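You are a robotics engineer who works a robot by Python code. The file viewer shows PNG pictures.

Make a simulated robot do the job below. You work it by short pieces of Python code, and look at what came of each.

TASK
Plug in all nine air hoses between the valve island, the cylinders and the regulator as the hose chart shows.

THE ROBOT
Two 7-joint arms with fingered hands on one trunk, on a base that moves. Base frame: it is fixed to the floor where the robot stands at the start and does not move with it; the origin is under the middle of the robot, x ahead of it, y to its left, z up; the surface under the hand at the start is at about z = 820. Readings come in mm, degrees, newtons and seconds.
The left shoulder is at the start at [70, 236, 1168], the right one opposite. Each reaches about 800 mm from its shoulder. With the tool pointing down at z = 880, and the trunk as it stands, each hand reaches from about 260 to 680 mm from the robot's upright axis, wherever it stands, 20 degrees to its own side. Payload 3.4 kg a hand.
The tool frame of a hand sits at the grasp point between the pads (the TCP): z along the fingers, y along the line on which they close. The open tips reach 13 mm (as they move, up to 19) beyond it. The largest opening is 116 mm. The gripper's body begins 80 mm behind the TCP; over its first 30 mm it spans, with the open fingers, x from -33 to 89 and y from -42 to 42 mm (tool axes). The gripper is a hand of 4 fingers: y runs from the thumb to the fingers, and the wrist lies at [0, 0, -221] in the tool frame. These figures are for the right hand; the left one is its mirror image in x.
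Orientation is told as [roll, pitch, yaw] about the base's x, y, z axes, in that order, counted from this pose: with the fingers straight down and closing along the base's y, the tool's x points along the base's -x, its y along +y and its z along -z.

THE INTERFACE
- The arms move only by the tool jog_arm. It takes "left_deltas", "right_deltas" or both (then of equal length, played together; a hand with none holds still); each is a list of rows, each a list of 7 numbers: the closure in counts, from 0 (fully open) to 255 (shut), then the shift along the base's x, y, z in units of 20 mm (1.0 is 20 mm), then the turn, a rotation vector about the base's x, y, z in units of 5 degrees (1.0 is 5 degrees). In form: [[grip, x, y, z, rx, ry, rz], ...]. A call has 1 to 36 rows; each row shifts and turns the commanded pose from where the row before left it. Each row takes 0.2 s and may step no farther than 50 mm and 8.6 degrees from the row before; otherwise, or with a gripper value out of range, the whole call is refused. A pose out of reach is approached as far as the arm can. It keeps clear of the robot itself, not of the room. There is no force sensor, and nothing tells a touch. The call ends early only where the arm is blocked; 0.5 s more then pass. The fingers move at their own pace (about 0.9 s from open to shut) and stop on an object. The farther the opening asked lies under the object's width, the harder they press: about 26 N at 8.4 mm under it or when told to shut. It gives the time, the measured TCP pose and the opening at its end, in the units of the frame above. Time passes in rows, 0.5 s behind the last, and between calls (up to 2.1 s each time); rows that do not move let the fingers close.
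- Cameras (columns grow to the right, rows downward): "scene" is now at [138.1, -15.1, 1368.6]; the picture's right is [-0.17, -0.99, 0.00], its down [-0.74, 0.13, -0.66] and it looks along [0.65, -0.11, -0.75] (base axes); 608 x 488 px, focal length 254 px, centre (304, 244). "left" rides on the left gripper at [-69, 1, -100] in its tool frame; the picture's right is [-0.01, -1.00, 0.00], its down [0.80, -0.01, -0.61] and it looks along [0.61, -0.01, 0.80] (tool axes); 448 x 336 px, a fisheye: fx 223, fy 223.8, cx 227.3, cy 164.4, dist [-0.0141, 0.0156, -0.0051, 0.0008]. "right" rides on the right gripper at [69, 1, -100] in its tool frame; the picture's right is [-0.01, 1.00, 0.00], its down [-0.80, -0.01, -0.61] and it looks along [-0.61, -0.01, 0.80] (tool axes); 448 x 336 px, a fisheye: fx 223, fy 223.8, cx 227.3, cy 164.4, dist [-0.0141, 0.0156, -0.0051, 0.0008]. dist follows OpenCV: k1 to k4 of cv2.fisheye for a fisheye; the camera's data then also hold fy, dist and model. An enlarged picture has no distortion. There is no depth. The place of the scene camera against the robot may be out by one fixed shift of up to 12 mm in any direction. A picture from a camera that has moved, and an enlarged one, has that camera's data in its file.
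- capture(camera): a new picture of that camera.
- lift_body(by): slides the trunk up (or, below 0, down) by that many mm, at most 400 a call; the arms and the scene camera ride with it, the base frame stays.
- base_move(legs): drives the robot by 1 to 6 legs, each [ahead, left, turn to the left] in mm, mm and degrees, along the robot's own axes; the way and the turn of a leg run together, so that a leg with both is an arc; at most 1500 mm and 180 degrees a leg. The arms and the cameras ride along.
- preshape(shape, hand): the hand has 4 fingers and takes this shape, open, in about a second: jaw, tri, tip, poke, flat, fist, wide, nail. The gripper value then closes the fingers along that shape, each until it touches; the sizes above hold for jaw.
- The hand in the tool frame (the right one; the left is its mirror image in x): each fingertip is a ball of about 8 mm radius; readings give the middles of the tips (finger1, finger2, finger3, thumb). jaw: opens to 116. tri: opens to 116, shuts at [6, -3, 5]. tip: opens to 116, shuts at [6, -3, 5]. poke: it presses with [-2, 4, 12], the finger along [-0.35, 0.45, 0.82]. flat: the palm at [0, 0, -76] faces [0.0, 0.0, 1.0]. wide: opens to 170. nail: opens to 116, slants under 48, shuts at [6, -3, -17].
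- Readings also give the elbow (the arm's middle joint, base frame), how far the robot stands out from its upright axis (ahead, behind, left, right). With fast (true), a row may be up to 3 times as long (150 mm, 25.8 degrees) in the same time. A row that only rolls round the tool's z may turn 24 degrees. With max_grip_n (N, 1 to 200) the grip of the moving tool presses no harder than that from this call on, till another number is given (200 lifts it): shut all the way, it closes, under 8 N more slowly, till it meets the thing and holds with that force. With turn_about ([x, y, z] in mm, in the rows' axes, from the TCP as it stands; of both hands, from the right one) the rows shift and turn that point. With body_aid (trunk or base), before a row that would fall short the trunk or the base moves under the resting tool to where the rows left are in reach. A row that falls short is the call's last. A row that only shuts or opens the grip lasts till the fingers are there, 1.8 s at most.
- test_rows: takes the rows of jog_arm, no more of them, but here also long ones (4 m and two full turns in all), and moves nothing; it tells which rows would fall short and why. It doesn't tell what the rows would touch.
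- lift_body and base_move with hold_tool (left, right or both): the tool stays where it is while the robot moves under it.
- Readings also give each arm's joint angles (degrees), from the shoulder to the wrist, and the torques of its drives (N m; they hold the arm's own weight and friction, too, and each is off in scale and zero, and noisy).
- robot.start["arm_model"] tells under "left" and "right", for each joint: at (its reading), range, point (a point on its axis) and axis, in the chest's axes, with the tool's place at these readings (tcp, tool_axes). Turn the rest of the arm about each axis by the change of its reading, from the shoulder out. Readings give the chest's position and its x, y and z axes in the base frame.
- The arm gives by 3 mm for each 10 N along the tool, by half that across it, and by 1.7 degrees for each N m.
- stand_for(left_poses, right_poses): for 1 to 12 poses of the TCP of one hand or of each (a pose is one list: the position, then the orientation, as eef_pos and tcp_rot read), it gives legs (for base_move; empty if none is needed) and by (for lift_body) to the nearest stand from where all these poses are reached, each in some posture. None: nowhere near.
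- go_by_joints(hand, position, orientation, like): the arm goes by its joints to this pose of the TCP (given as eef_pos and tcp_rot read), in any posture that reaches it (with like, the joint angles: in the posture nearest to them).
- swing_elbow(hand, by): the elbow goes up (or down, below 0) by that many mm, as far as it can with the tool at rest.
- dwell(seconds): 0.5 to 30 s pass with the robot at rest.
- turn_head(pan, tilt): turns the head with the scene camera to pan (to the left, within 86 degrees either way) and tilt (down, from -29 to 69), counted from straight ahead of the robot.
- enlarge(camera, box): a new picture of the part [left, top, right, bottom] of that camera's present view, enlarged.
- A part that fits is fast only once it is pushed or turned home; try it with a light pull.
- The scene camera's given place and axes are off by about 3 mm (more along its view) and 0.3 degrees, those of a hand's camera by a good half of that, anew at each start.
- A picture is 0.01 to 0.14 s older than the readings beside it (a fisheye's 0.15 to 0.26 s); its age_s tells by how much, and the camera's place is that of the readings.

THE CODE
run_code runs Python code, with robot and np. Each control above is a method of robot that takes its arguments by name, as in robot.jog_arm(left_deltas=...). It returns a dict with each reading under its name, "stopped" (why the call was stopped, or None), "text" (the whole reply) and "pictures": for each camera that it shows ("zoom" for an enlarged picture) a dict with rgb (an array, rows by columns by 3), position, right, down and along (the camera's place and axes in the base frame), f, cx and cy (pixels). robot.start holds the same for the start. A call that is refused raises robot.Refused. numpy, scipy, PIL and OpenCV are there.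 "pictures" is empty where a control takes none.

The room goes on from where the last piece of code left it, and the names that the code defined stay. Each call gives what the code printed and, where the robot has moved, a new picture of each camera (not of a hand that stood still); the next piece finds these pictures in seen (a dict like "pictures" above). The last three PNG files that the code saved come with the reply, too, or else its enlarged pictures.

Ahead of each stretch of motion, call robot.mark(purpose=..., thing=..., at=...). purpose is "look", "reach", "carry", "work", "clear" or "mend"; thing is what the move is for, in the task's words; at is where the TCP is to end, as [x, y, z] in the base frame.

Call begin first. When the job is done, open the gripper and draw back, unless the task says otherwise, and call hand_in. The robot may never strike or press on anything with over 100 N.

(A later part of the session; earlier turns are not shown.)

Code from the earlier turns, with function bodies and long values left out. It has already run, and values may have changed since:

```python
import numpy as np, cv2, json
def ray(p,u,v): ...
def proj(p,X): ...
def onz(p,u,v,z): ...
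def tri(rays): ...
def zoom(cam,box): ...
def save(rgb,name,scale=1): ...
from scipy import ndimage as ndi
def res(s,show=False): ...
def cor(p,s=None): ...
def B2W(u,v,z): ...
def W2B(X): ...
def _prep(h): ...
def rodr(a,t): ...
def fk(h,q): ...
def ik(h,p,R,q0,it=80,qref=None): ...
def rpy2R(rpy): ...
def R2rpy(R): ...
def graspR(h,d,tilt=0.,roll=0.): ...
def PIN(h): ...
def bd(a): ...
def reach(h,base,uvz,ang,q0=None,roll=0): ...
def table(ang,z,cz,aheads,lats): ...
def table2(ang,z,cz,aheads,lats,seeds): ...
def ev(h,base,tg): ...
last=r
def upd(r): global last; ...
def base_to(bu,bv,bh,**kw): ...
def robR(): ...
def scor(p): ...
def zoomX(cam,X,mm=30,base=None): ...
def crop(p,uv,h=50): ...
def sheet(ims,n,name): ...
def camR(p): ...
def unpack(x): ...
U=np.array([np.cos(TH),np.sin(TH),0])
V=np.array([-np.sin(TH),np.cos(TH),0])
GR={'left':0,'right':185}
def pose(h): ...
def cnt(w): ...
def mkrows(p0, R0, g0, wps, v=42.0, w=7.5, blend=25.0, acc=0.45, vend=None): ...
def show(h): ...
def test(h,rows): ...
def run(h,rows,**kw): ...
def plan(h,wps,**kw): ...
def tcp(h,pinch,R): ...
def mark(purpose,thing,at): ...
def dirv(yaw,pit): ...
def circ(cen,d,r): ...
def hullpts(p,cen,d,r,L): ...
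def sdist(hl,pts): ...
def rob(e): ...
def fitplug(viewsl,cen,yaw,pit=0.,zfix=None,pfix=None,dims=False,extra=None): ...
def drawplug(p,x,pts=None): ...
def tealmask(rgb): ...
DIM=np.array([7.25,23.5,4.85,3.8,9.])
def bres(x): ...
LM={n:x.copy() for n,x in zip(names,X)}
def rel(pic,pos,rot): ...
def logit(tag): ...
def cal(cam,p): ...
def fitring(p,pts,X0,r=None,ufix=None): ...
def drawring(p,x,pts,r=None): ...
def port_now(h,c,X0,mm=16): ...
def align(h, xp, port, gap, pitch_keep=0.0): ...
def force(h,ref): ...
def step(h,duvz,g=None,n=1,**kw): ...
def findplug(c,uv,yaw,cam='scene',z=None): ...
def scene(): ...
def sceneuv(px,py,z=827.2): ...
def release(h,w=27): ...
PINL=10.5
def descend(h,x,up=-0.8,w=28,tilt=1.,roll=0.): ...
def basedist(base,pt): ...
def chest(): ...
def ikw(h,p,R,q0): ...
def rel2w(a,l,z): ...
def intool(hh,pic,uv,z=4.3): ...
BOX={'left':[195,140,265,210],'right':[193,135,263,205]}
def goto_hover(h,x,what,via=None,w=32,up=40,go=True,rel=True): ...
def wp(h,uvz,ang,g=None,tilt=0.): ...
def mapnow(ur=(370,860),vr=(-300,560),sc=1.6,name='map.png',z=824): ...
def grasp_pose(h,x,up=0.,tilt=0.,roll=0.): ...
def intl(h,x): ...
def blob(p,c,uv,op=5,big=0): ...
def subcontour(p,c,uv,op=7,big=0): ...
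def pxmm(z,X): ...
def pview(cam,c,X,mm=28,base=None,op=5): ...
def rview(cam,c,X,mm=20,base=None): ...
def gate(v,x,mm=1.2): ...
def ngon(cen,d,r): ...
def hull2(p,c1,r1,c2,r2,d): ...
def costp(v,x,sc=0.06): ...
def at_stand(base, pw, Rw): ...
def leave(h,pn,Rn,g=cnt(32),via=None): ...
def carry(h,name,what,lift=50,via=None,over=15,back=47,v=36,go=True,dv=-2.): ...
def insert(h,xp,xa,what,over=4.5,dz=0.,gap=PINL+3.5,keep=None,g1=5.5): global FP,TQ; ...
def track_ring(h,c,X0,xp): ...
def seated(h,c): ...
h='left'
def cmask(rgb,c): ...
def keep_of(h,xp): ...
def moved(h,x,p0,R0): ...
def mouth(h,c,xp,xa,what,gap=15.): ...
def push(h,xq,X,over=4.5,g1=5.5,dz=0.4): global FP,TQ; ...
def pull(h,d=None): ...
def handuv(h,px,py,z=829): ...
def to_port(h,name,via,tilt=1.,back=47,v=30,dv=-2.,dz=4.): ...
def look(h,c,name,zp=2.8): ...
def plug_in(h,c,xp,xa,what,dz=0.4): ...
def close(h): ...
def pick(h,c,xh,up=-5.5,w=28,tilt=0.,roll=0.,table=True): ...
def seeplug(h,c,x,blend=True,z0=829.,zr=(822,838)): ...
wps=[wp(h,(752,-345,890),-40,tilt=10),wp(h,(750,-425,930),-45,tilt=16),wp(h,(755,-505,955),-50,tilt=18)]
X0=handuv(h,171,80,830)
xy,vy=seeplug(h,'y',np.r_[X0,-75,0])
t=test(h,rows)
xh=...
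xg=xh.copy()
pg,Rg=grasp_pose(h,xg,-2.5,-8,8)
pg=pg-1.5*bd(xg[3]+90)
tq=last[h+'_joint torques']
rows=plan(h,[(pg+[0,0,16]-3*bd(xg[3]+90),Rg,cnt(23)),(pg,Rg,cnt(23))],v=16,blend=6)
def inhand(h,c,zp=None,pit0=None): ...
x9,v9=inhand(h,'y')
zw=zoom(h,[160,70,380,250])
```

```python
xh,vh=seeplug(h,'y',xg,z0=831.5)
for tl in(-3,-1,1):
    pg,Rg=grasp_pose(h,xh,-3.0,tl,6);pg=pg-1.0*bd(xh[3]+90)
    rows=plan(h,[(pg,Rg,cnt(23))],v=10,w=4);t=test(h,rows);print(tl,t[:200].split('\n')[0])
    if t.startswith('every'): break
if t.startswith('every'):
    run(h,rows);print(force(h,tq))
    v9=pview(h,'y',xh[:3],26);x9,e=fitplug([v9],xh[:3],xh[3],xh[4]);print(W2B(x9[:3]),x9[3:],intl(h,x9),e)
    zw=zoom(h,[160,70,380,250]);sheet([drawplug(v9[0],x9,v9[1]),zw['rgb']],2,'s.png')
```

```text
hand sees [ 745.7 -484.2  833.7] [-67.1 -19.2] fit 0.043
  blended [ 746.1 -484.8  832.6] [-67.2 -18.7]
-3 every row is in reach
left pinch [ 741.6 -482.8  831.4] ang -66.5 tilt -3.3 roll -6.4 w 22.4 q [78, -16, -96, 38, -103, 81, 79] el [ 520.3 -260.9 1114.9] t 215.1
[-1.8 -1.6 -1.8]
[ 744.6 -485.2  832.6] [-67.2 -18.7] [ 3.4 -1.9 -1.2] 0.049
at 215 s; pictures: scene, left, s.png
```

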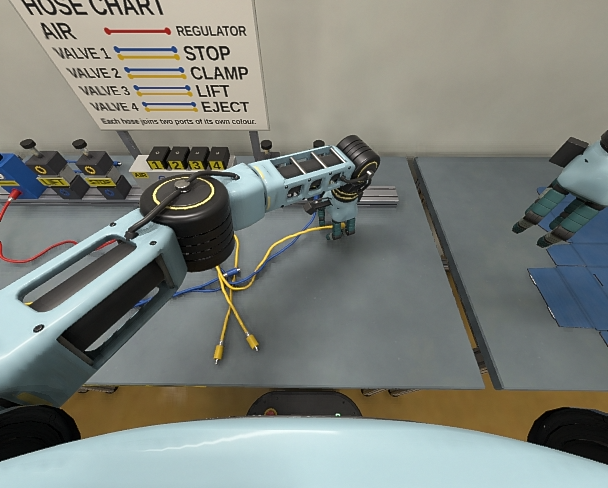

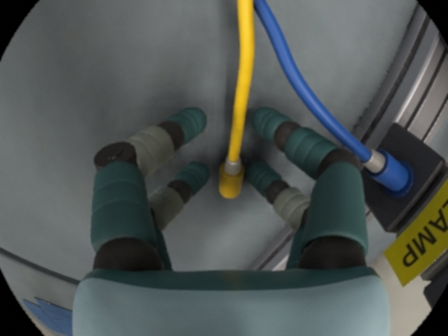

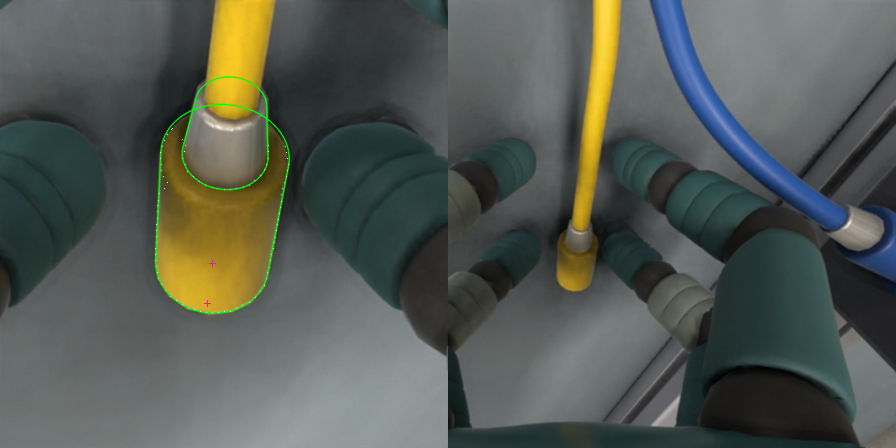

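```python
step(h,(0.5,0,-1.3));GC=cnt(2.5)
run(h,[[GC,0,0,0,0,0,0],[GC,0,0,0,0,0,0]],max_grip_n=12)
def inhand(h,c,zp=None,rp=-3.):
    p,R=pose(h);d=R[:,0]*(1 if h=='left' else -1);c0=p+R@PIN(h)+5*d+1*R[:,2]
    d=np.cos(np.radians(rp))*d-np.sin(np.radians(rp))*R[:,2];yw=np.degrees(np.arctan2(d@V,d@U));pt=np.degrees(np.arcsin(d[2]))
    z=cal(h,zoomX(h,c0,26));pts,ok=subcontour(z,c,proj(z,c0),5,int(6*pxmm(z,c0)));v=gate((z,pts[ok]),np.r_[c0,yw,pt],4.5)
    if len(v[1])<60: raise RuntimeError('no plug in hand')
    def ex(x): return np.r_[(x[:3]-c0)/6,(x[4]-pt)/15]
    x,e=fitplug([v],c0,yw,pt,extra=ex);v=gate(v,x);x,e=fitplug([v],x[:3],x[3],x[4],extra=ex)
    dt=R.T@dirv(x[3],x[4]);print('plug',W2B(x[:3]),'yaw/pit',x[3:],'in tool',intl(h,x),'rel pitch %.1f yaw %.1f'%(-np.degrees(np.arcsin(dt[2])),np.degrees(np.arcsin(dt[1]))),'fit',e)
    if zp is not None:
        tz=intl(h,x)[2];zt=tz+0.55*(zp-tz)
        x,e=fitplug([v],x[:3],x[3],x[4],extra=lambda y:np.array([(intl(h,y)[2]-zt)/0.05]));print('  blended',W2B(x[:3]),x[3:],intl(h,x))
    return x,v
x9,v9=inhand(h,'y',rp=-15);zw=zoom(h,[160,70,300,210]);print(last[h+'_fingertips'])
sheet([drawplug(v9[0],x9,v9[1]),zw['rgb']],2,'s.png')
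```

```text
left pinch [ 741.8 -482.3  830.9] ang -66.5 tilt -3.4 roll -6.3 w 22.4 q [78, -16, -95, 38, -103, 81, 79] el [ 520.3 -260.9 1114.9] t 215.8
left pinch [ 741.9 -482.2  831.4] ang -66.5 tilt -3.2 roll -6.3 w 3.3 q [78, -16, -95, 38, -103, 81, 79] el [ 520.3 -260.9 1114.9] t 217.5
plug [ 743.6 -485.5  833.3] yaw/pit [-65.  -17.3] in tool [ 3.6 -0.5 -2.1] rel pitch -14.1 yaw 0.2 fit 0.046
[[-19.1, 9.3, 4.6], [19.3, 12.8, 5.7], [19.5, -14.2, 6.1], [-18.7, -8.5, 4.8]]
at 218 s; pictures: scene, left, s.png
```

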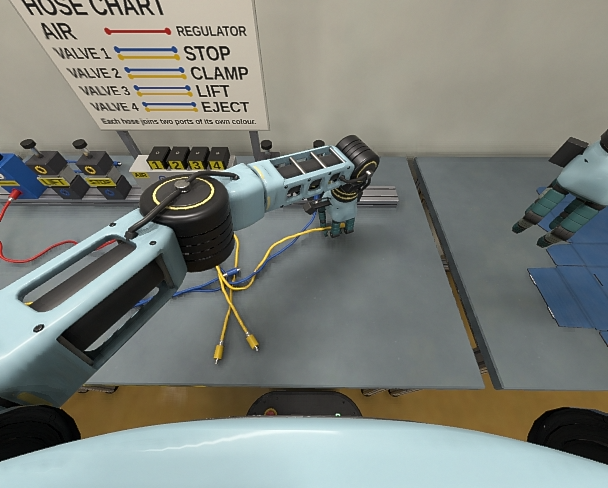

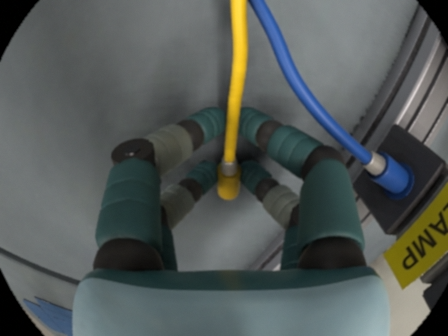

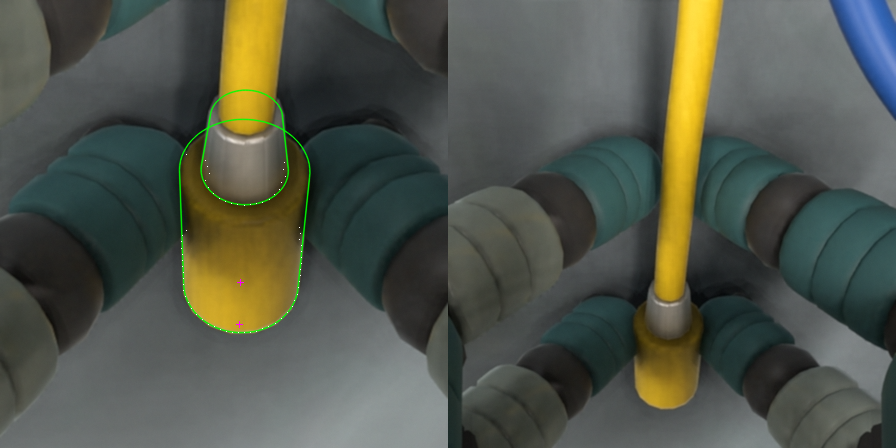

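```python
def wp(h,uvz,ang,g=None,tilt=0.,roll=0.):
    R=graspR(h,bd(ang),tilt,roll);return (tcp(h,B2W(*uvz),R),R,GC if g is None else g)
def go(h,wps,**kw):
    rows=plan(h,wps,**kw);t=test(h,rows)
    if not t.startswith('every row'): print(len(rows),t[:500]);raise RuntimeError('out of reach')
    return run(h,rows)
def pre_wps(h,name,tilt=1.,roll=0.,back=47,dv=0.,dz=3.,lead=30):
    q=W2B(LM[name])+[-back,dv,dz]
    return [wp(h,q+[-lead,0,4],0,tilt=tilt,roll=roll),wp(h,q,0,tilt=tilt,roll=roll)]
mark('carry','yellow hose, second plug to CLAMP',tcp(h,LM['CLAMPy']-16*U,graspR(h,U,14)))
go(h,[wp(h,(735,-485,890),-62,tilt=8),wp(h,(738,-465,940),-38,tilt=15,roll=-15)]+pre_wps(h,'CLAMPy',13,-15,dv=2,lead=18),v=24,w=6)
def look(h,c,name,zp=2.8,rp=-3):
    xp,vp=inhand(h,c,zp,rp);xa,va=port_now(h,c,LM[name]+[0,0,3]);print('   off map',W2B(xa-LM[name]))
    sheet([drawplug(vp[0],xp,vp[1]),drawring(va[0],xa,va[1])],2,'s.png');return xp,xa
xp,xa=look(h,'y','CLAMPy',1.5,-12)
```

```text
left pinch [ 774.9 -425.2  950.4] ang 3.2 tilt 12.8 roll 15.0 w 2.5 q [84, 15, -83, 79, -102, 74, 155] el [ 536.8 -109.8 1142.1] t 222.1
plug [ 778.4 -424.3  953.9] yaw/pit [0.1 0.4] in tool [ 4.3  0.  -2.8] rel pitch -12.7 yaw -0.2 fit 0.042
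  blended [ 781.3 -424.7  952.3] [0.4 1.9] [ 6.7 -0.1 -0.4]
port [ 817.4 -425.6  951.4] fit 0.043
   off map [-4.3  2.4  3.1]
at 222 s; pictures: scene, left, s.png
```

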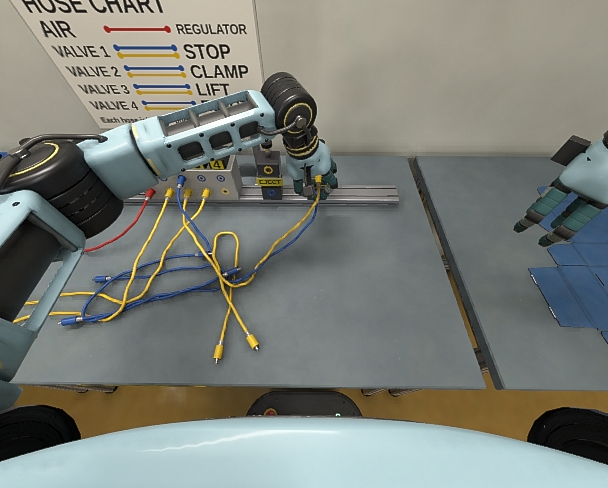

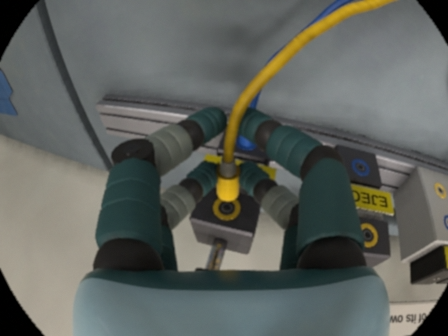

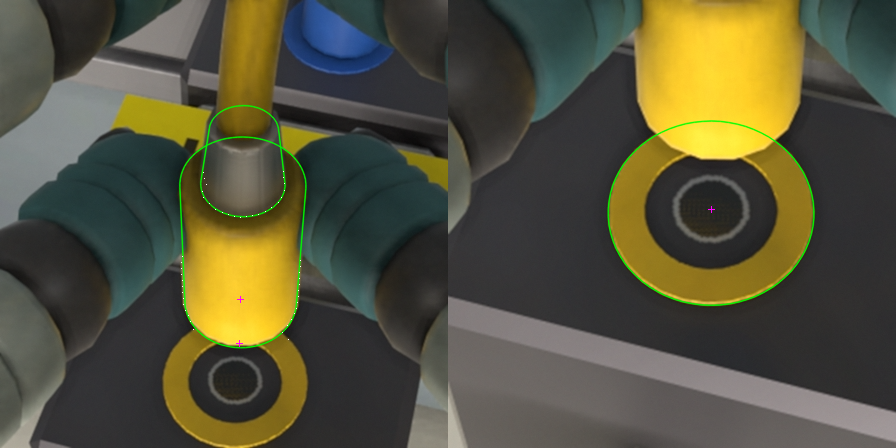

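```python
ok=plug_in(h,'y',xp,xa,'yellow hose into CLAMP')
```

```text
left pinch [ 784.9 -426.8  950.3] ang 2.4 tilt 10.6 roll 14.8 w 1.5 q [84, 13, -82, 73, -100, 76, 150] el [ 536.6 -121.7 1144.3] t 223.3
ring [ 817.7 -426.4  951.7] fit 0.024 157
front minus ring [-14.5  -0.    0.1] [-0.3 -0.3]
left pinch [ 791.9 -425.9  950. ] ang 2.4 tilt 10.8 roll 14.8 w 3.5 q [84, 12, -82, 70, -100, 76, 149] el [ 541.  -128.1 1144.8] t 224.7
corr [14.5  0.   0.4] entry force [ 4.8 -1.6 -1.1]
left pinch [ 799.  -426.6  951.3] ang 2.5 tilt 10.7 roll 14.9 w 3.1 q [84, 10, -82, 66, -99, 76, 146] el [ 540.5 -137.4 1145.4] t 225.8
force [14.3 -2.6 -1. ]
at 226 s; pictures: scene, left, s.png
```

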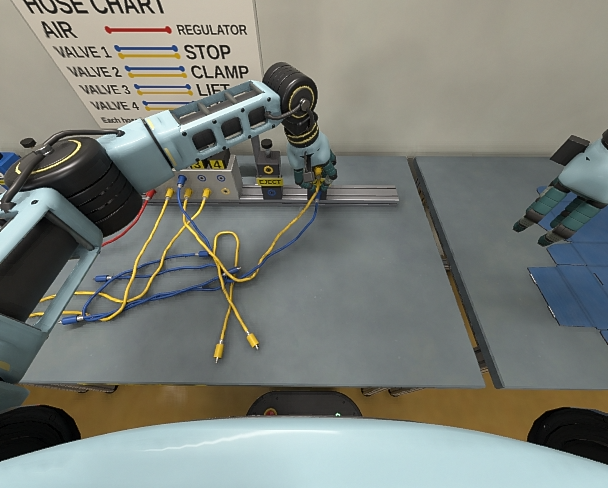

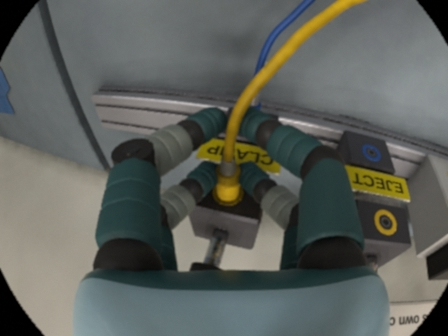

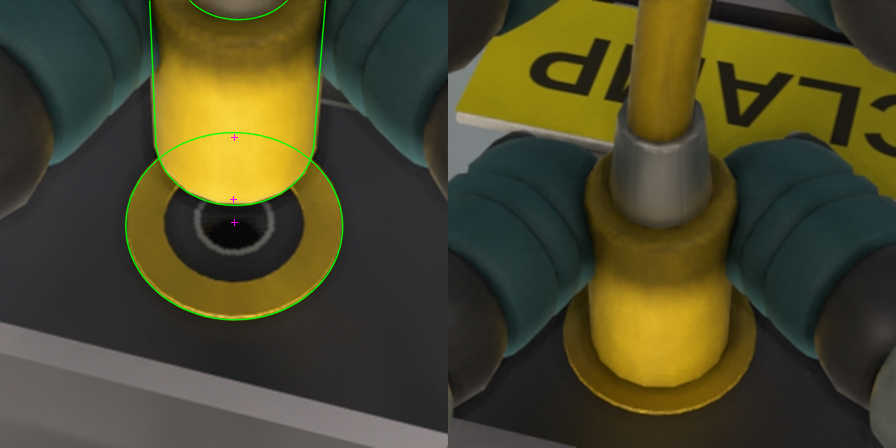

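```python
zB=pull(h)
_=mapnow(ur=(400,840),vr=(-400,260),sc=2.1)
z1=zoom('scene',[190,215,290,310])
sheet([zB['rgb'],z1['rgb']],2,'s.png')
```

```text
left pinch [ 797.3 -425.4  949.6] ang 2.6 tilt 10.9 roll 14.9 w 2.1 q [84, 11, -82, 69, -100, 75, 148] el [ 540.7 -131.6 1147.8] t 226.7
pulled 6.8 force [-5.8  2.2  0.6]
at 227 s; pictures: scene, map.png, s.png
```

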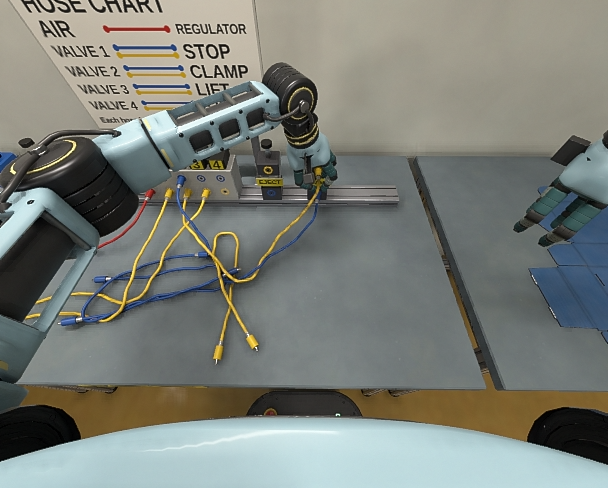

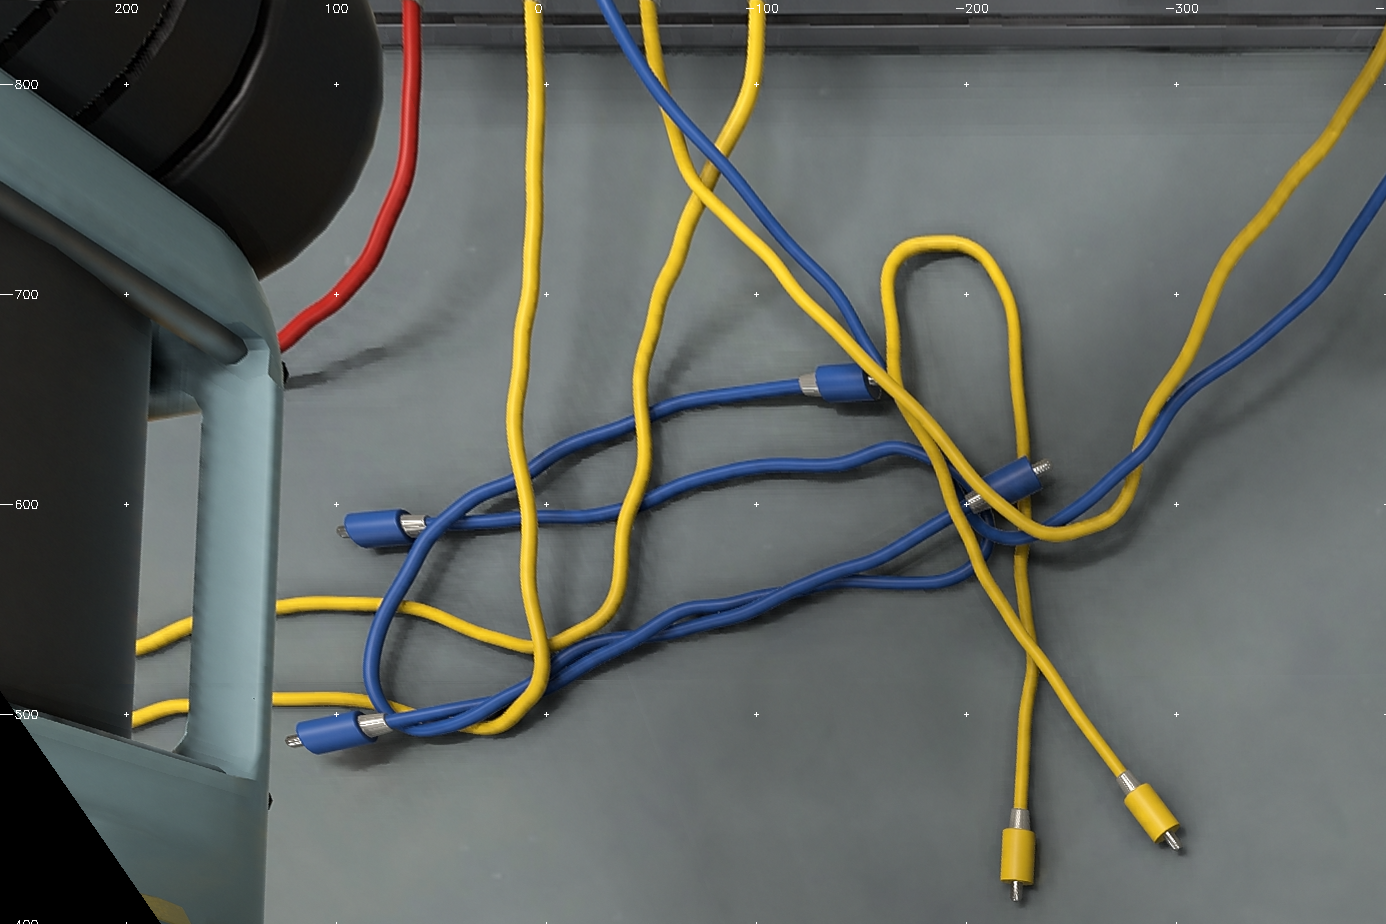

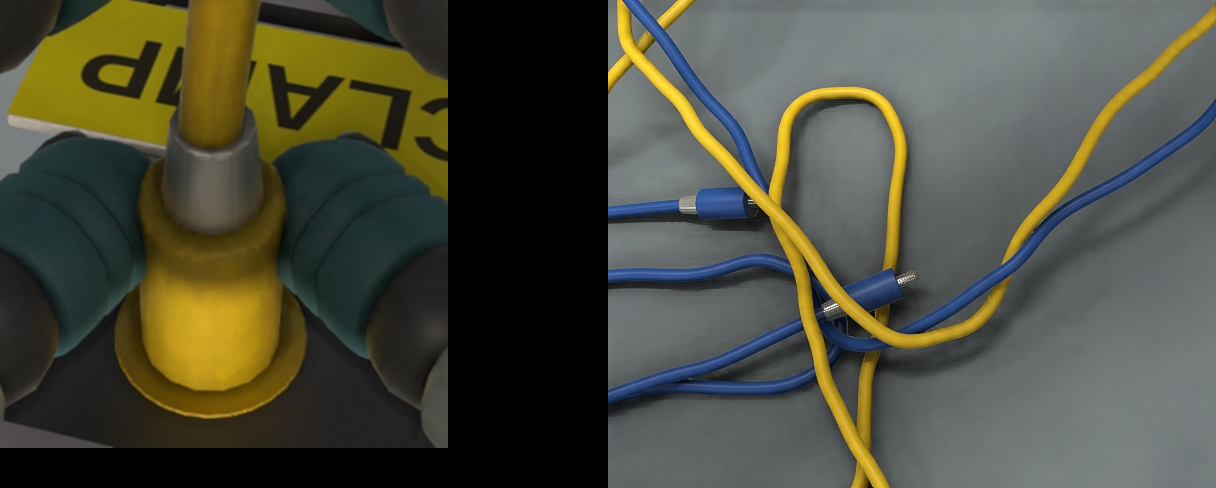

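```python
xy,vy=findplug('y',(452,-290),-143)
GC=cnt(4.0)
def close(h): run(h,[[GC,0,0,0,0,0,0],[GC,0,0,0,0,0,0]],max_grip_n=22)
p,R=pose(h);pg,Rg=grasp_pose(h,xy,40);pl_,_=grasp_pose(h,xy,-4)
g0=GR[h];GR[h]=cnt(27)
wps=[(p-32*R[:,2]-8*U,R,cnt(27)),wp(h,(690,-385,1000),-20,cnt(28),tilt=5,roll=-5),wp(h,(540,-320,950),-95,cnt(30)),(pg+[0,0,25],Rg,cnt(30)),(pg,Rg,cnt(30))]
rows=plan(h,wps);t=test(h,plan(h,wps+[(pl_,Rg,cnt(30))]));GR[h]=g0;print(len(rows),t[:300])
if t.startswith('every'):
    release(h);mark('reach','yellow hose for valve 4, first plug',pl_);run(h,rows);xh,vh=seeplug(h,'y',xy)
    sheet([drawplug(vh[0],xh,vh[1])],1,'s.png')
```

```text
found [ 452.  -289.   827.2] yaw -142.7 fit 0.076
23 every row is in reach
left fingertips at the last pose, as now bent (base frame): [[395.0, -374.0, 825.0], [359.0, -386.0, 824.0], [368.0, -408.0, 825.0], [401.0, -391.0, 825.0]]
left pinch [ 797.3 -426.8  948.4] ang 2.6 tilt 10.6 roll 14.9 w 26.6 q [84, 11, -82, 69, -99, 76, 148] el [ 540.1 -131.  1144.1] t 228.0
left pinch [ 454.7 -287.6  869.3] ang -142.6 tilt -0.3 roll 0.2 w 29.9 q [77, 48, -96, 142, -108, 87, 42] el [ 464.2   25.  1120.2] t 233.9
hand sees [ 455.  -290.3  831.2] [-142.8   -4.2] fit 0.018
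  blended [ 454.4 -290.8  830.1] [-142.9   -3.4]
at 234 s; pictures: scene, left, s.png
```

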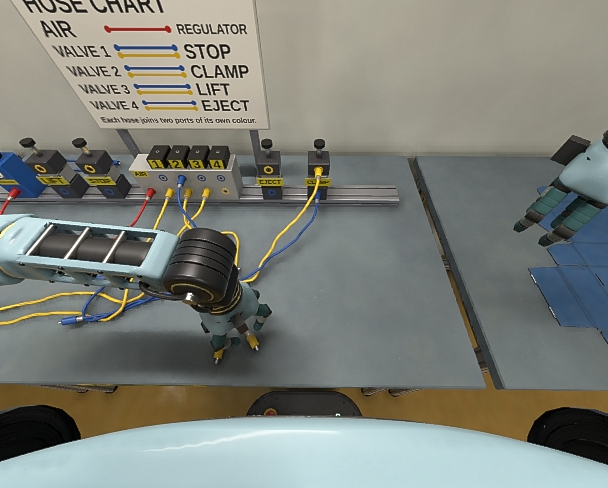

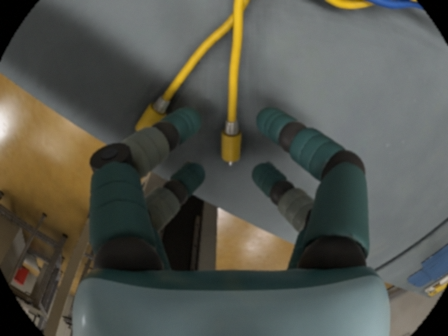

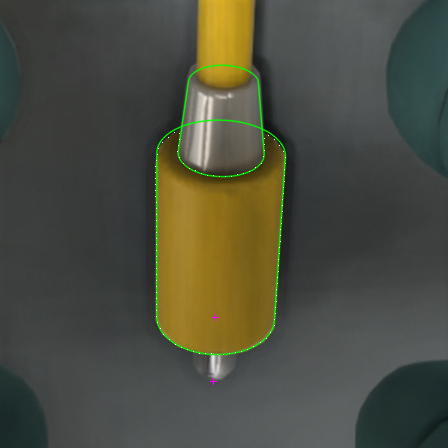

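```python
if pick(h,'y',xh):
    zw=zoom(h,[160,70,300,210]);save(zw['rgb'],'g.png')
    mark('carry','yellow hose, first plug to valve 4',tcp(h,LM['V4y']-16*U,graspR(h,U,4)))
    go(h,[wp(h,(462,-296,875),-138,tilt=6),wp(h,(535,-312,912),-88,tilt=12),wp(h,(630,-270,922),-28,tilt=12),wp(h,(700,-205,900),0,tilt=8)]+pre_wps(h,'V4y',5,0,dv=0,lead=25),v=26,w=7)
    xp,xa=look(h,'y','V4y',2.0)
```

```text
left pinch [ 456.1 -288.9  830.5] ang -143.1 tilt 0.4 roll -0.1 w 29.3 q [72, 47, -101, 138, -116, 83, 40] el [ 461.5   23.4 1103.1] t 235.2
contact [-0.3  0.2 -1.9]
left pinch [ 456.6 -289.3  830.1] ang -142.9 tilt 0.2 roll -0.3 w 28.8 q [72, 47, -101, 138, -116, 83, 40] el [ 461.5   23.4 1103.1] t 236.1
contact [ 0.3  0.7 -6.5]
plug [ 453.8 -290.6  832.3] yaw/pit [-142.8   -3.4] in tool [ 3.1  0.6 -2.2] rel pitch -3.6 yaw -0.1 fit 0.039
left pinch [ 457.4 -289.4  826.9] ang -143.0 tilt 0.5 roll -0.4 w 19.3 q [72, 48, -101, 138, -116, 83, 40] el [ 459.8   28.1 1100.7] t 236.9
plug [ 454.2 -292.4  830.1] yaw/pit [-144.2   -3.2] in tool [ 4.5 -0.5 -3.2] rel pitch -3.7 yaw 1.3 fit 0.068
left pinch [ 775.6 -183.7  880.4] ang 0.2 tilt 4.7 roll 0.2 w 16.1 q [77, 40, -83, 83, -102, 84, 132] el [ 490.3   -1.7 1124.5] t 242.9
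plug [ 779.4 -183.6  883.3] yaw/pit [-1.3 -0.7] in tool [ 4.  -0.1 -2.6] rel pitch -5.4 yaw 1.5 fit 0.042
  blended [ 782.1 -183.6  881. ] [-1.3  0.9] [ 6.5 -0.1 -0.1]
port [ 819.2 -184.5  882.3] fit 0.042
   off map [-2.4 -0.2  4.6]
at 243 s; pictures: scene, left, g.png, s.png
```

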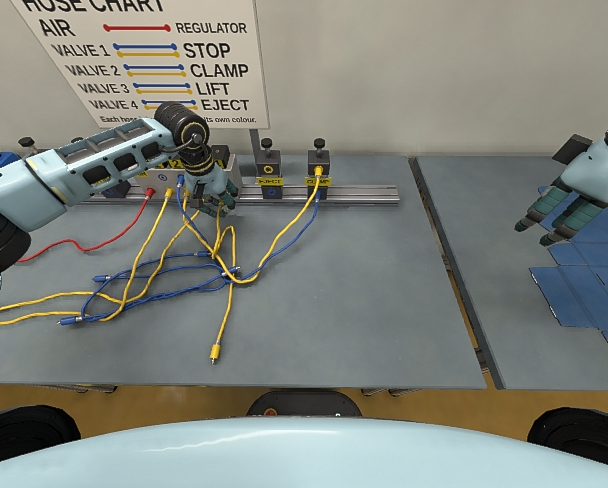

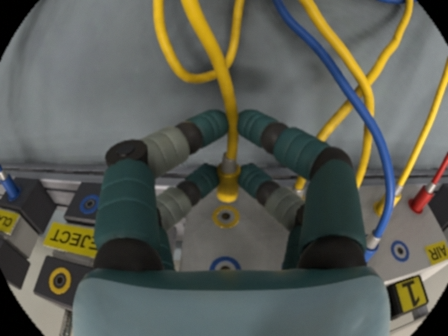

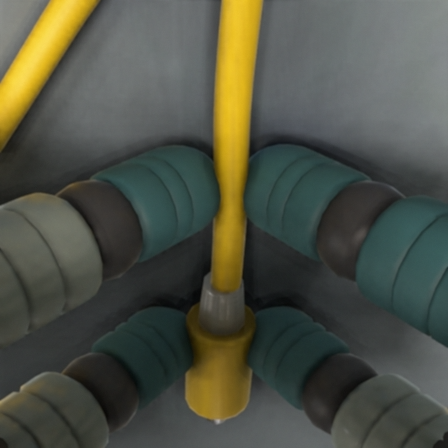

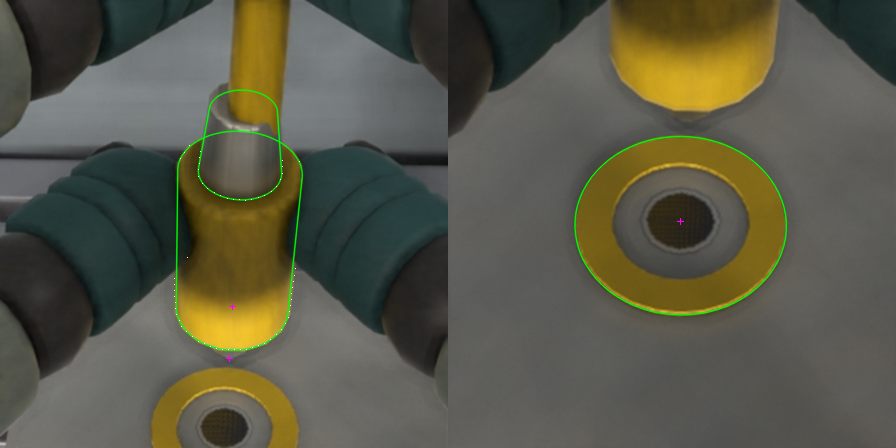

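```python
ok=plug_in(h,'y',xp,xa,'yellow hose into valve 4',dz=0.)
```

```text
left pinch [ 784.2 -186.5  880.8] ang 1.4 tilt 3.9 roll 0.2 w 16.1 q [78, 38, -83, 78, -102, 84, 132] el [ 497.   -10.4 1125.4] t 243.9
ring [ 818.5 -185.9  881.4] fit 0.03 165
front minus ring [-16.1  -0.4  -0.1] [-0.1  0.1]
left pinch [ 792.6 -183.7  881.3] ang 1.2 tilt 3.9 roll 0.3 w 16.1 q [78, 36, -83, 74, -102, 84, 130] el [ 503.4  -20.3 1121.5] t 245.0
corr [16.1  0.4  0. ] entry force [ 7.1  0.2 -2.7]
BLOCKED
at 245 s; pictures: scene, left, s.png
```

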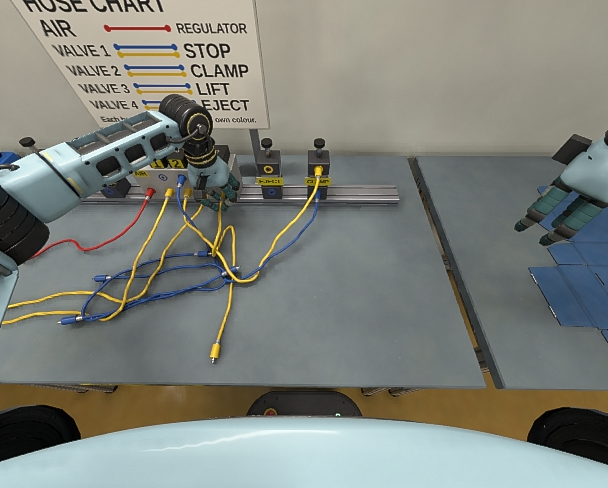

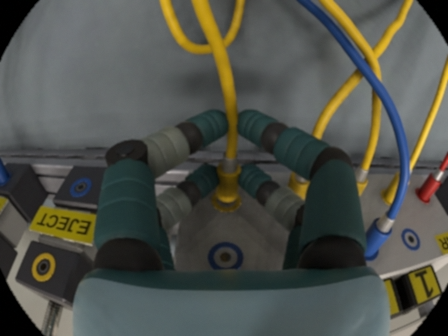

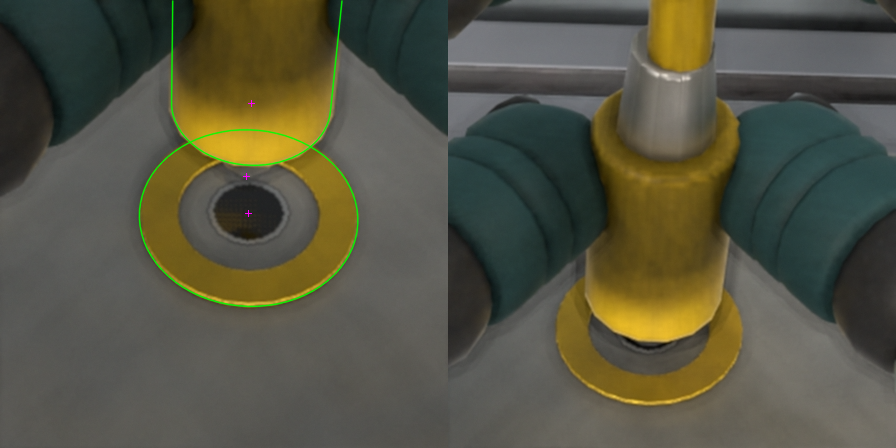

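```python
step(h,(10.5,0,0.6),n=3);FP=force(h,TQ);print(FP);zA=zoom(h,BOX[h])
def push(h,xq,X,over=4.5,g1=5.0,dz=0.4):
    global TQ,FP
    d=dirv(xq[3],xq[4]);e=W2B(X-(xq[:3]+d*DIM[1]/2));e[2]+=dz-0.6*PINL*d[2];e[1]-=0.6*PINL*(d@V)
    TQ=last[h+'_joint torques'];f=e[0]-g1;f1=max(min(f-7,3),0.5)
    run(h,[[GC,*map(float,B2W(f1,e[1],e[2])/20),0,0,0],[GC,*map(float,B2W((f-f1)/2,0,0)/20),0,0,0],[GC,*map(float,B2W((f-f1)/2,0,0)/20),0,0,0]])
    FP=force(h,TQ);print('corr',e,'entry force',FP)
    if FP[0]>9.5: print('BLOCKED');return False,zoom(h,[BOX[h][0],BOX[h][1]+8,BOX[h][2],BOX[h][3]+8])
    step(h,(g1+over,0,0),n=3);FP=force(h,TQ);print('force',FP);return True,zoom(h,BOX[h])
sheet([zA['rgb']],1,'s.png')
```

```text
left pinch [ 800.3 -185.6  880.7] ang 1.3 tilt 3.7 roll 0.2 w 16.1 q [78, 34, -83, 70, -101, 84, 128] el [ 505.7  -28.  1124.8] t 246.0
[18.1  0.  -2.6]
at 246 s; pictures: scene, left, s.png
```

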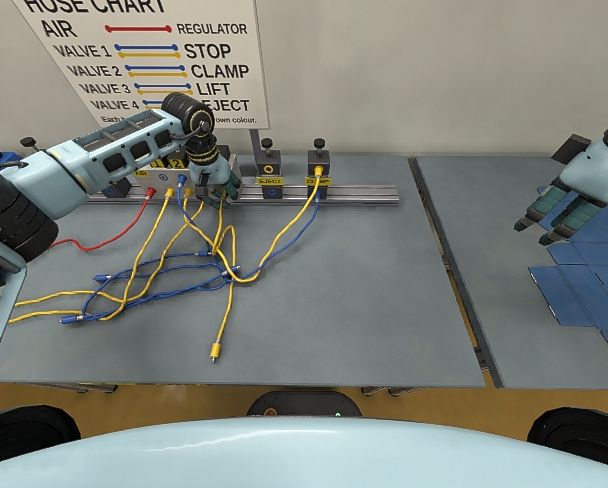

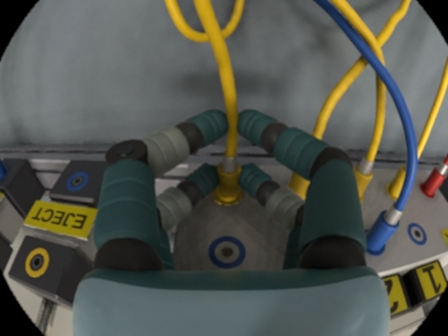

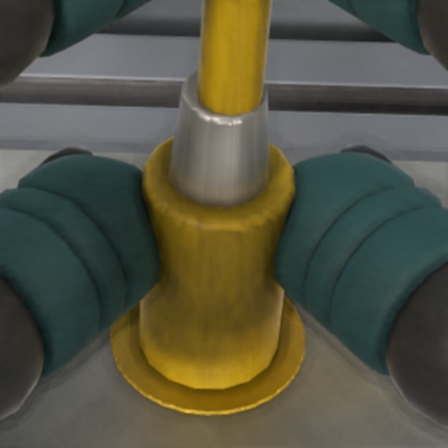

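```python
zB=pull(h)
z1=zoom('scene',[185,215,275,305]);z2=zoomX('right',B2W(620,-200,835),80)
sheet([zB['rgb'],z1['rgb'],z2['rgb']],3,'s.png')
_=mapnow(ur=(400,840),vr=(-400,260),sc=2.1)
```

```text
left pinch [ 800.4 -185.1  880.5] ang 1.3 tilt 4.0 roll 0.2 w 16.2 q [78, 35, -83, 73, -102, 84, 129] el [ 503.4  -22.2 1123.6] t 246.8
pulled 8.3 force [-2.   0.4  0.3]
at 247 s; pictures: scene, s.png, map.png
```

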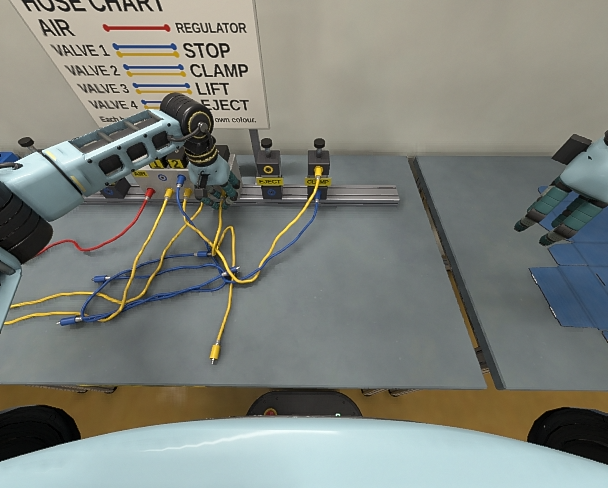

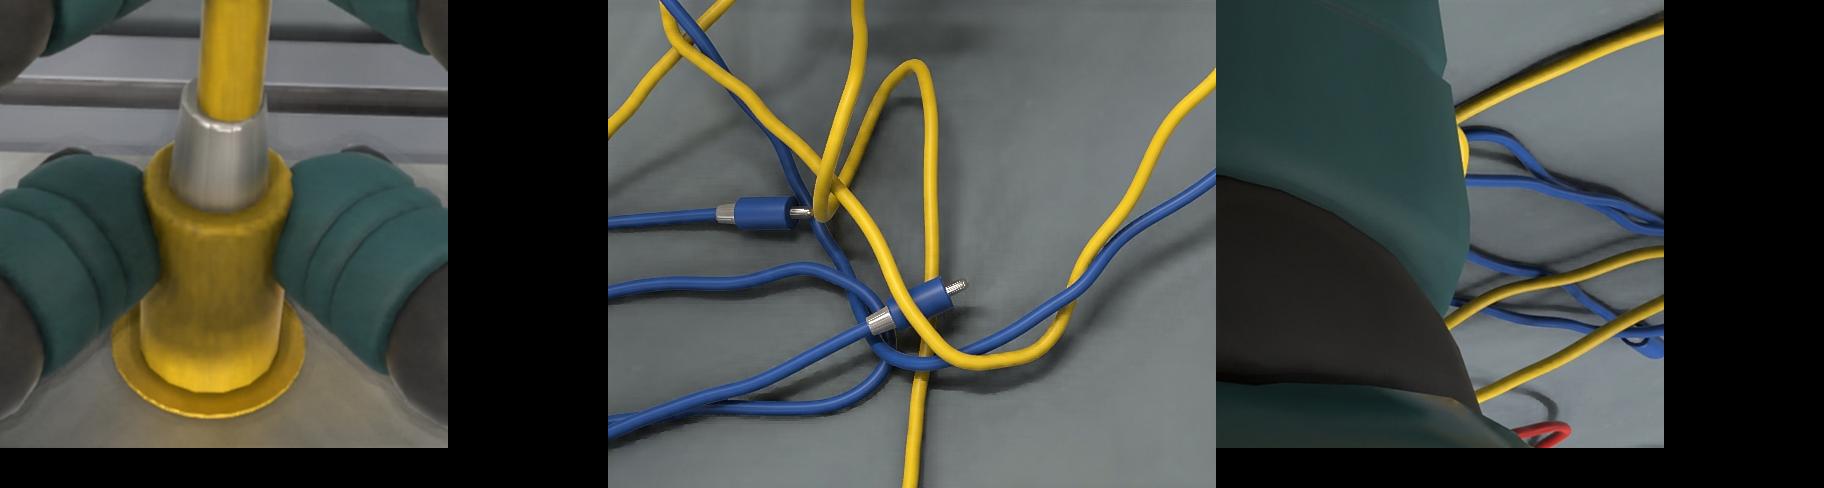

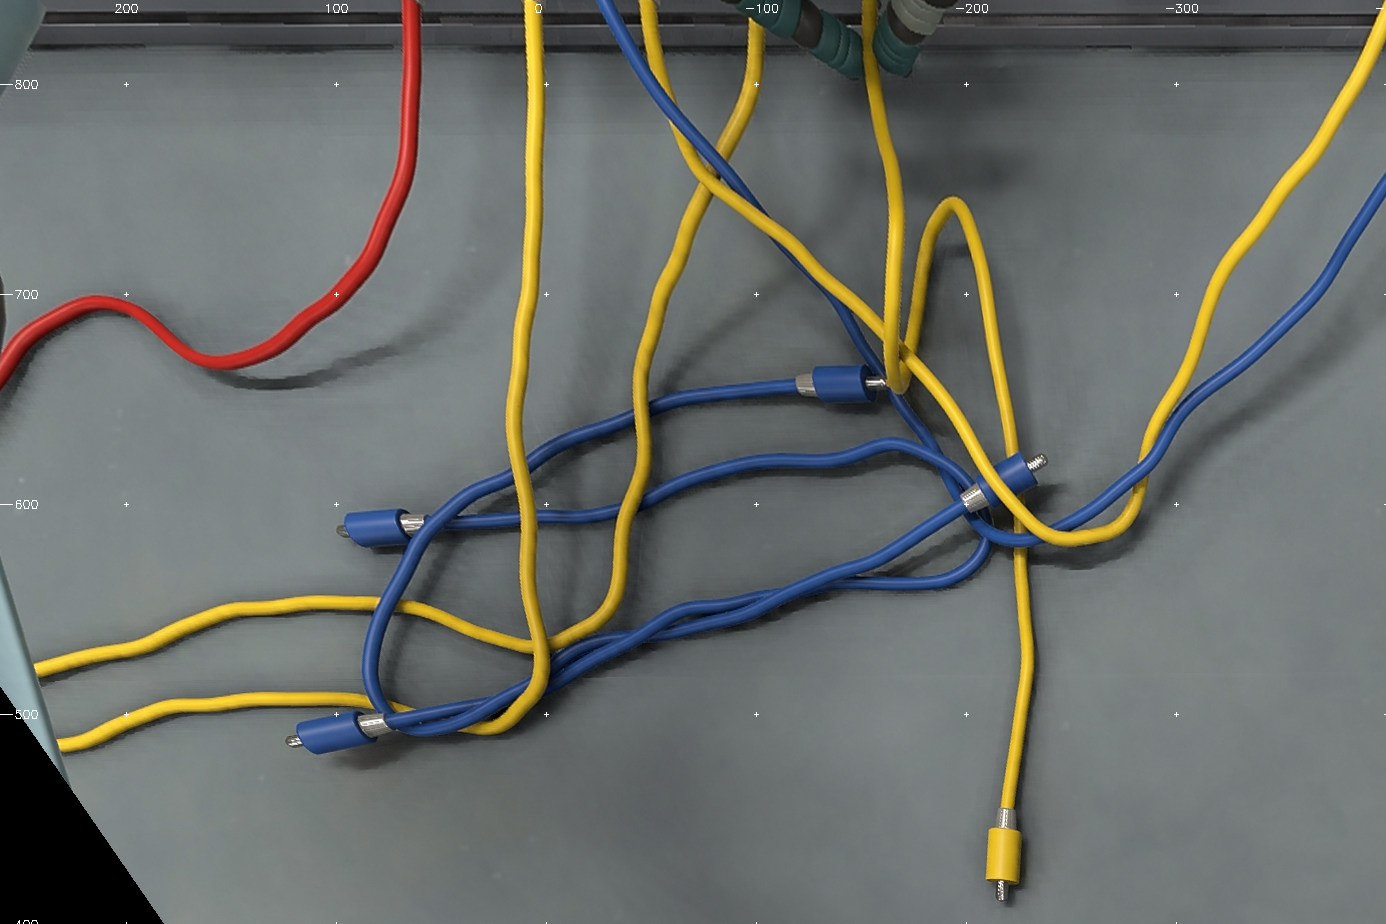

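```python
xb=np.r_[B2W(605,-225,838),-60,10]
xo=xb.copy();xo[:3]-=25*bd(-60)
p,R=pose(h);pg,Rg=grasp_pose(h,xo,45,12)
g0=GR[h];GR[h]=cnt(27)
rows=plan(h,[(p+[0,0,28]-20*U,R,cnt(27)),wp(h,(700,-200,945),-15,cnt(27),tilt=6),(pg+[0,0,30],Rg,cnt(26)),(pg,Rg,cnt(26))],v=36);t=test(h,rows);GR[h]=g0;print(t[:100])
if t.startswith('every'):
    release(h);mark('reach','blue hose for EJECT, first plug',grasp_pose(h,xb,0,12)[0]);run(h,rows)
    zw=cal(h,zoomX(h,xb[:3],30));zw2=cal(h,zoomX(h,xb[:3]-20*bd(-60),65))
    sheet([zw['rgb'],zw2['rgb']],2,'s.png')
```

```text
every row is in reach
left fingertips at the last pose, as now bent (base frame): [[498.0, -311.0, 8
left pinch [ 799.3 -185.1  880.6] ang 1.3 tilt 4.0 roll 0.2 w 26.8 q [78, 35, -83, 73, -102, 84, 129] el [ 503.8  -21.4 1123. ] t 247.9
left pinch [ 589.1 -199.2  885.7] ang -60.0 tilt 11.8 roll 0.4 w 25.3 q [71, 73, -83, 131, -101, 73, 87] el [ 368.5   95.9 1136.5] t 251.0
at 251 s; pictures: scene, left, s.png
```

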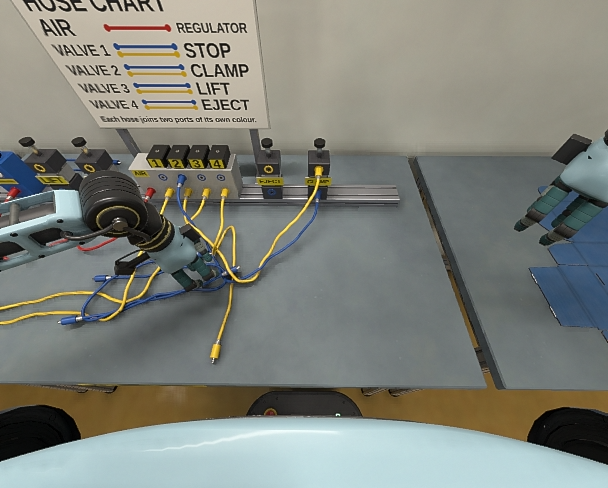

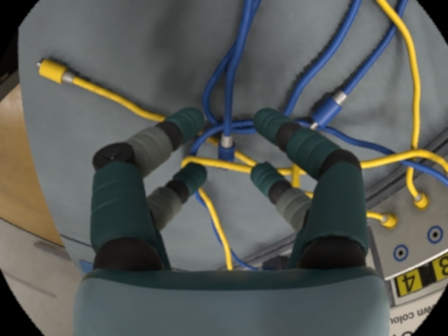

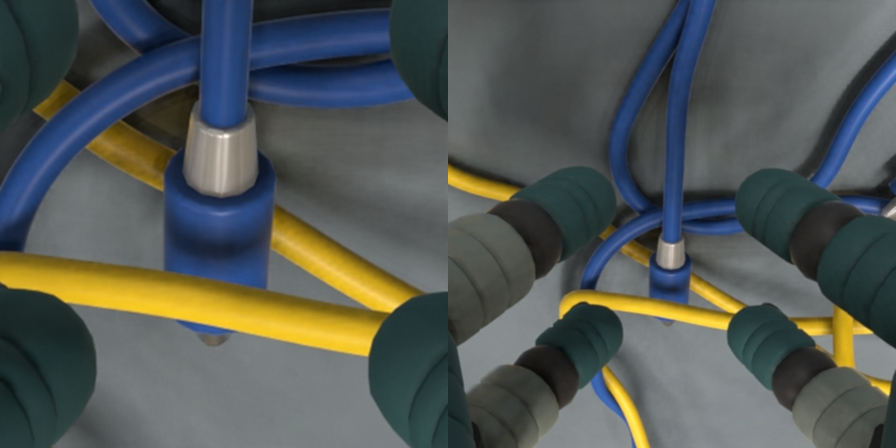

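```python
def allpts(z,c,x,mm=2.5):
    m=cmask(z['rgb'],c);d=dirv(x[3],x[4]);hb,_=hull2(z,x[:3]+d*DIM[1]/2,DIM[0],x[:3]-d*DIM[1]/2,DIM[0],d)
    lab,n=ndi.label(ndi.binary_opening(m,iterations=2));out=[]
    for i in range(1,n+1):
        ys,xs=np.nonzero(lab==i)
        if len(xs)>80 and np.mean(sdist(hb,np.c_[xs,ys])<mm*pxmm(z,x[:3]))>0.6:
            pts,ok=subcontour(z,c,(xs[len(xs)//2],ys[len(xs)//2]),3);out.append(pts[ok])
    return z,np.concatenate(out)
zs_=cal('scene',z1)
Xp,e=tri([ray(zs_,918-608,303),ray(zw,218,243)]);print(W2B(Xp),e)
x0=np.r_[onz(zw,218,243,Xp[2]),-61,10]
va=allpts(zw,'b',x0);xh,e=fitplug([va],x0[:3],x0[3],x0[4]);print(W2B(xh[:3]),xh[3:],e)
# the yellow strand: hand-camera points against the head-camera polyline
poly=np.array([(838,190),(870,235),(890,275),(915,320),(945,350),(985,362),(1030,353),(1058,328)],float)-[608,0]
from scipy.interpolate import interp1d
pp=interp1d(np.arange(len(poly)),poly,axis=0)(np.linspace(0,len(poly)-1,200))
for uv in[(600-448,301),(660-448,310),(720-448,319),(810-448,325)]:
    rr=ray(zw2,*uv);T=[tri([rr,ray(zs_,*q)]) for q in pp];i=np.argmin([t[1][0] for t in T]);d=dirv(xh[3],0)
    print(W2B(T[i][0]),round(T[i][1][0],1),'along/side/up',np.round([(T[i][0]-xh[:3])@d,(T[i][0]-xh[:3])@bd(xh[3]+90),T[i][0][2]-xh[2]],1))
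sheet([drawplug(zw,xh,va[1]),drawplug(zs_,xh)],2,'s.png')
```

```text
[ 602.  -224.5  842. ] [0.23658012889761015, 0.23658012889756874]
[ 603.1 -226.5  839. ] [-61.7   2.8] 0.082
[ 594.1 -270.9  817.1] 0.1 along/side/up [ 34.8 -29.  -21.9]
[ 597.4 -221.9  857.4] 0.1 along/side/up [-6.8 -2.9 18.4]
[ 613.7 -211.3  861.7] 0.1 along/side/up [-8.3 16.5 22.7]
[ 635.9 -194.7  866.3] 0.0 along/side/up [-12.4  43.9  27.3]
at 251 s; pictures: s.png
```

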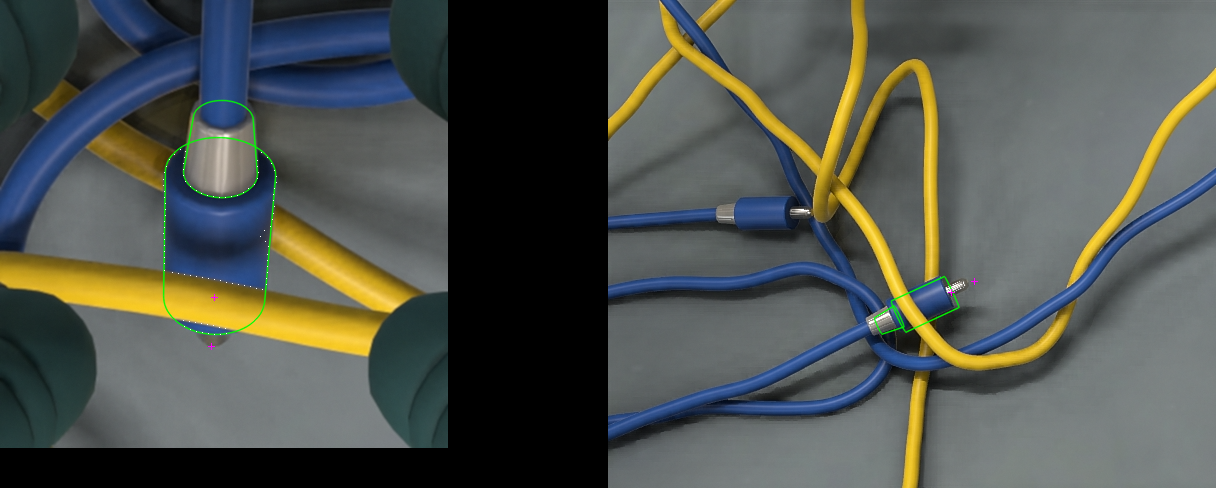

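```python
xg=xh.copy();d=bd(xg[3]);pg,Rg=grasp_pose(h,xg,-3.8,9);tq=last[h+'_joint torques']
go(h,[(pg-25*d+[0,0,22],Rg,cnt(24)),(pg-22*d+[0,0,9],Rg,cnt(23)),(pg-6*d+[0,0,4],Rg,cnt(23)),(pg,Rg,cnt(23))],v=14,blend=5)
print(force(h,tq))
zw=cal(h,zoomX(h,xh[:3],28));va=allpts(zw,'b',xh,4);x9,e=fitplug([va],xh[:3],xh[3],xh[4]);print(W2B(x9[:3]),x9[3:],intl(h,x9),e)
zw2=zoom(h,[150,70,310,230]);sheet([drawplug(zw,x9,va[1]),zw2['rgb']],2,'s.png')
```

```text
left pinch [ 600.8 -220.8  837.4] ang -61.8 tilt 9.0 roll -0.2 w 22.9 q [68, 63, -88, 123, -109, 72, 90] el [ 406.7   72.  1117.2] t 253.0
[ 4.  -5.7 -0.7]
[ 600.7 -225.9  834.7] [-64.  -15.4] [4.  2.6 3.3] 0.143
at 253 s; pictures: scene, left, s.png
```

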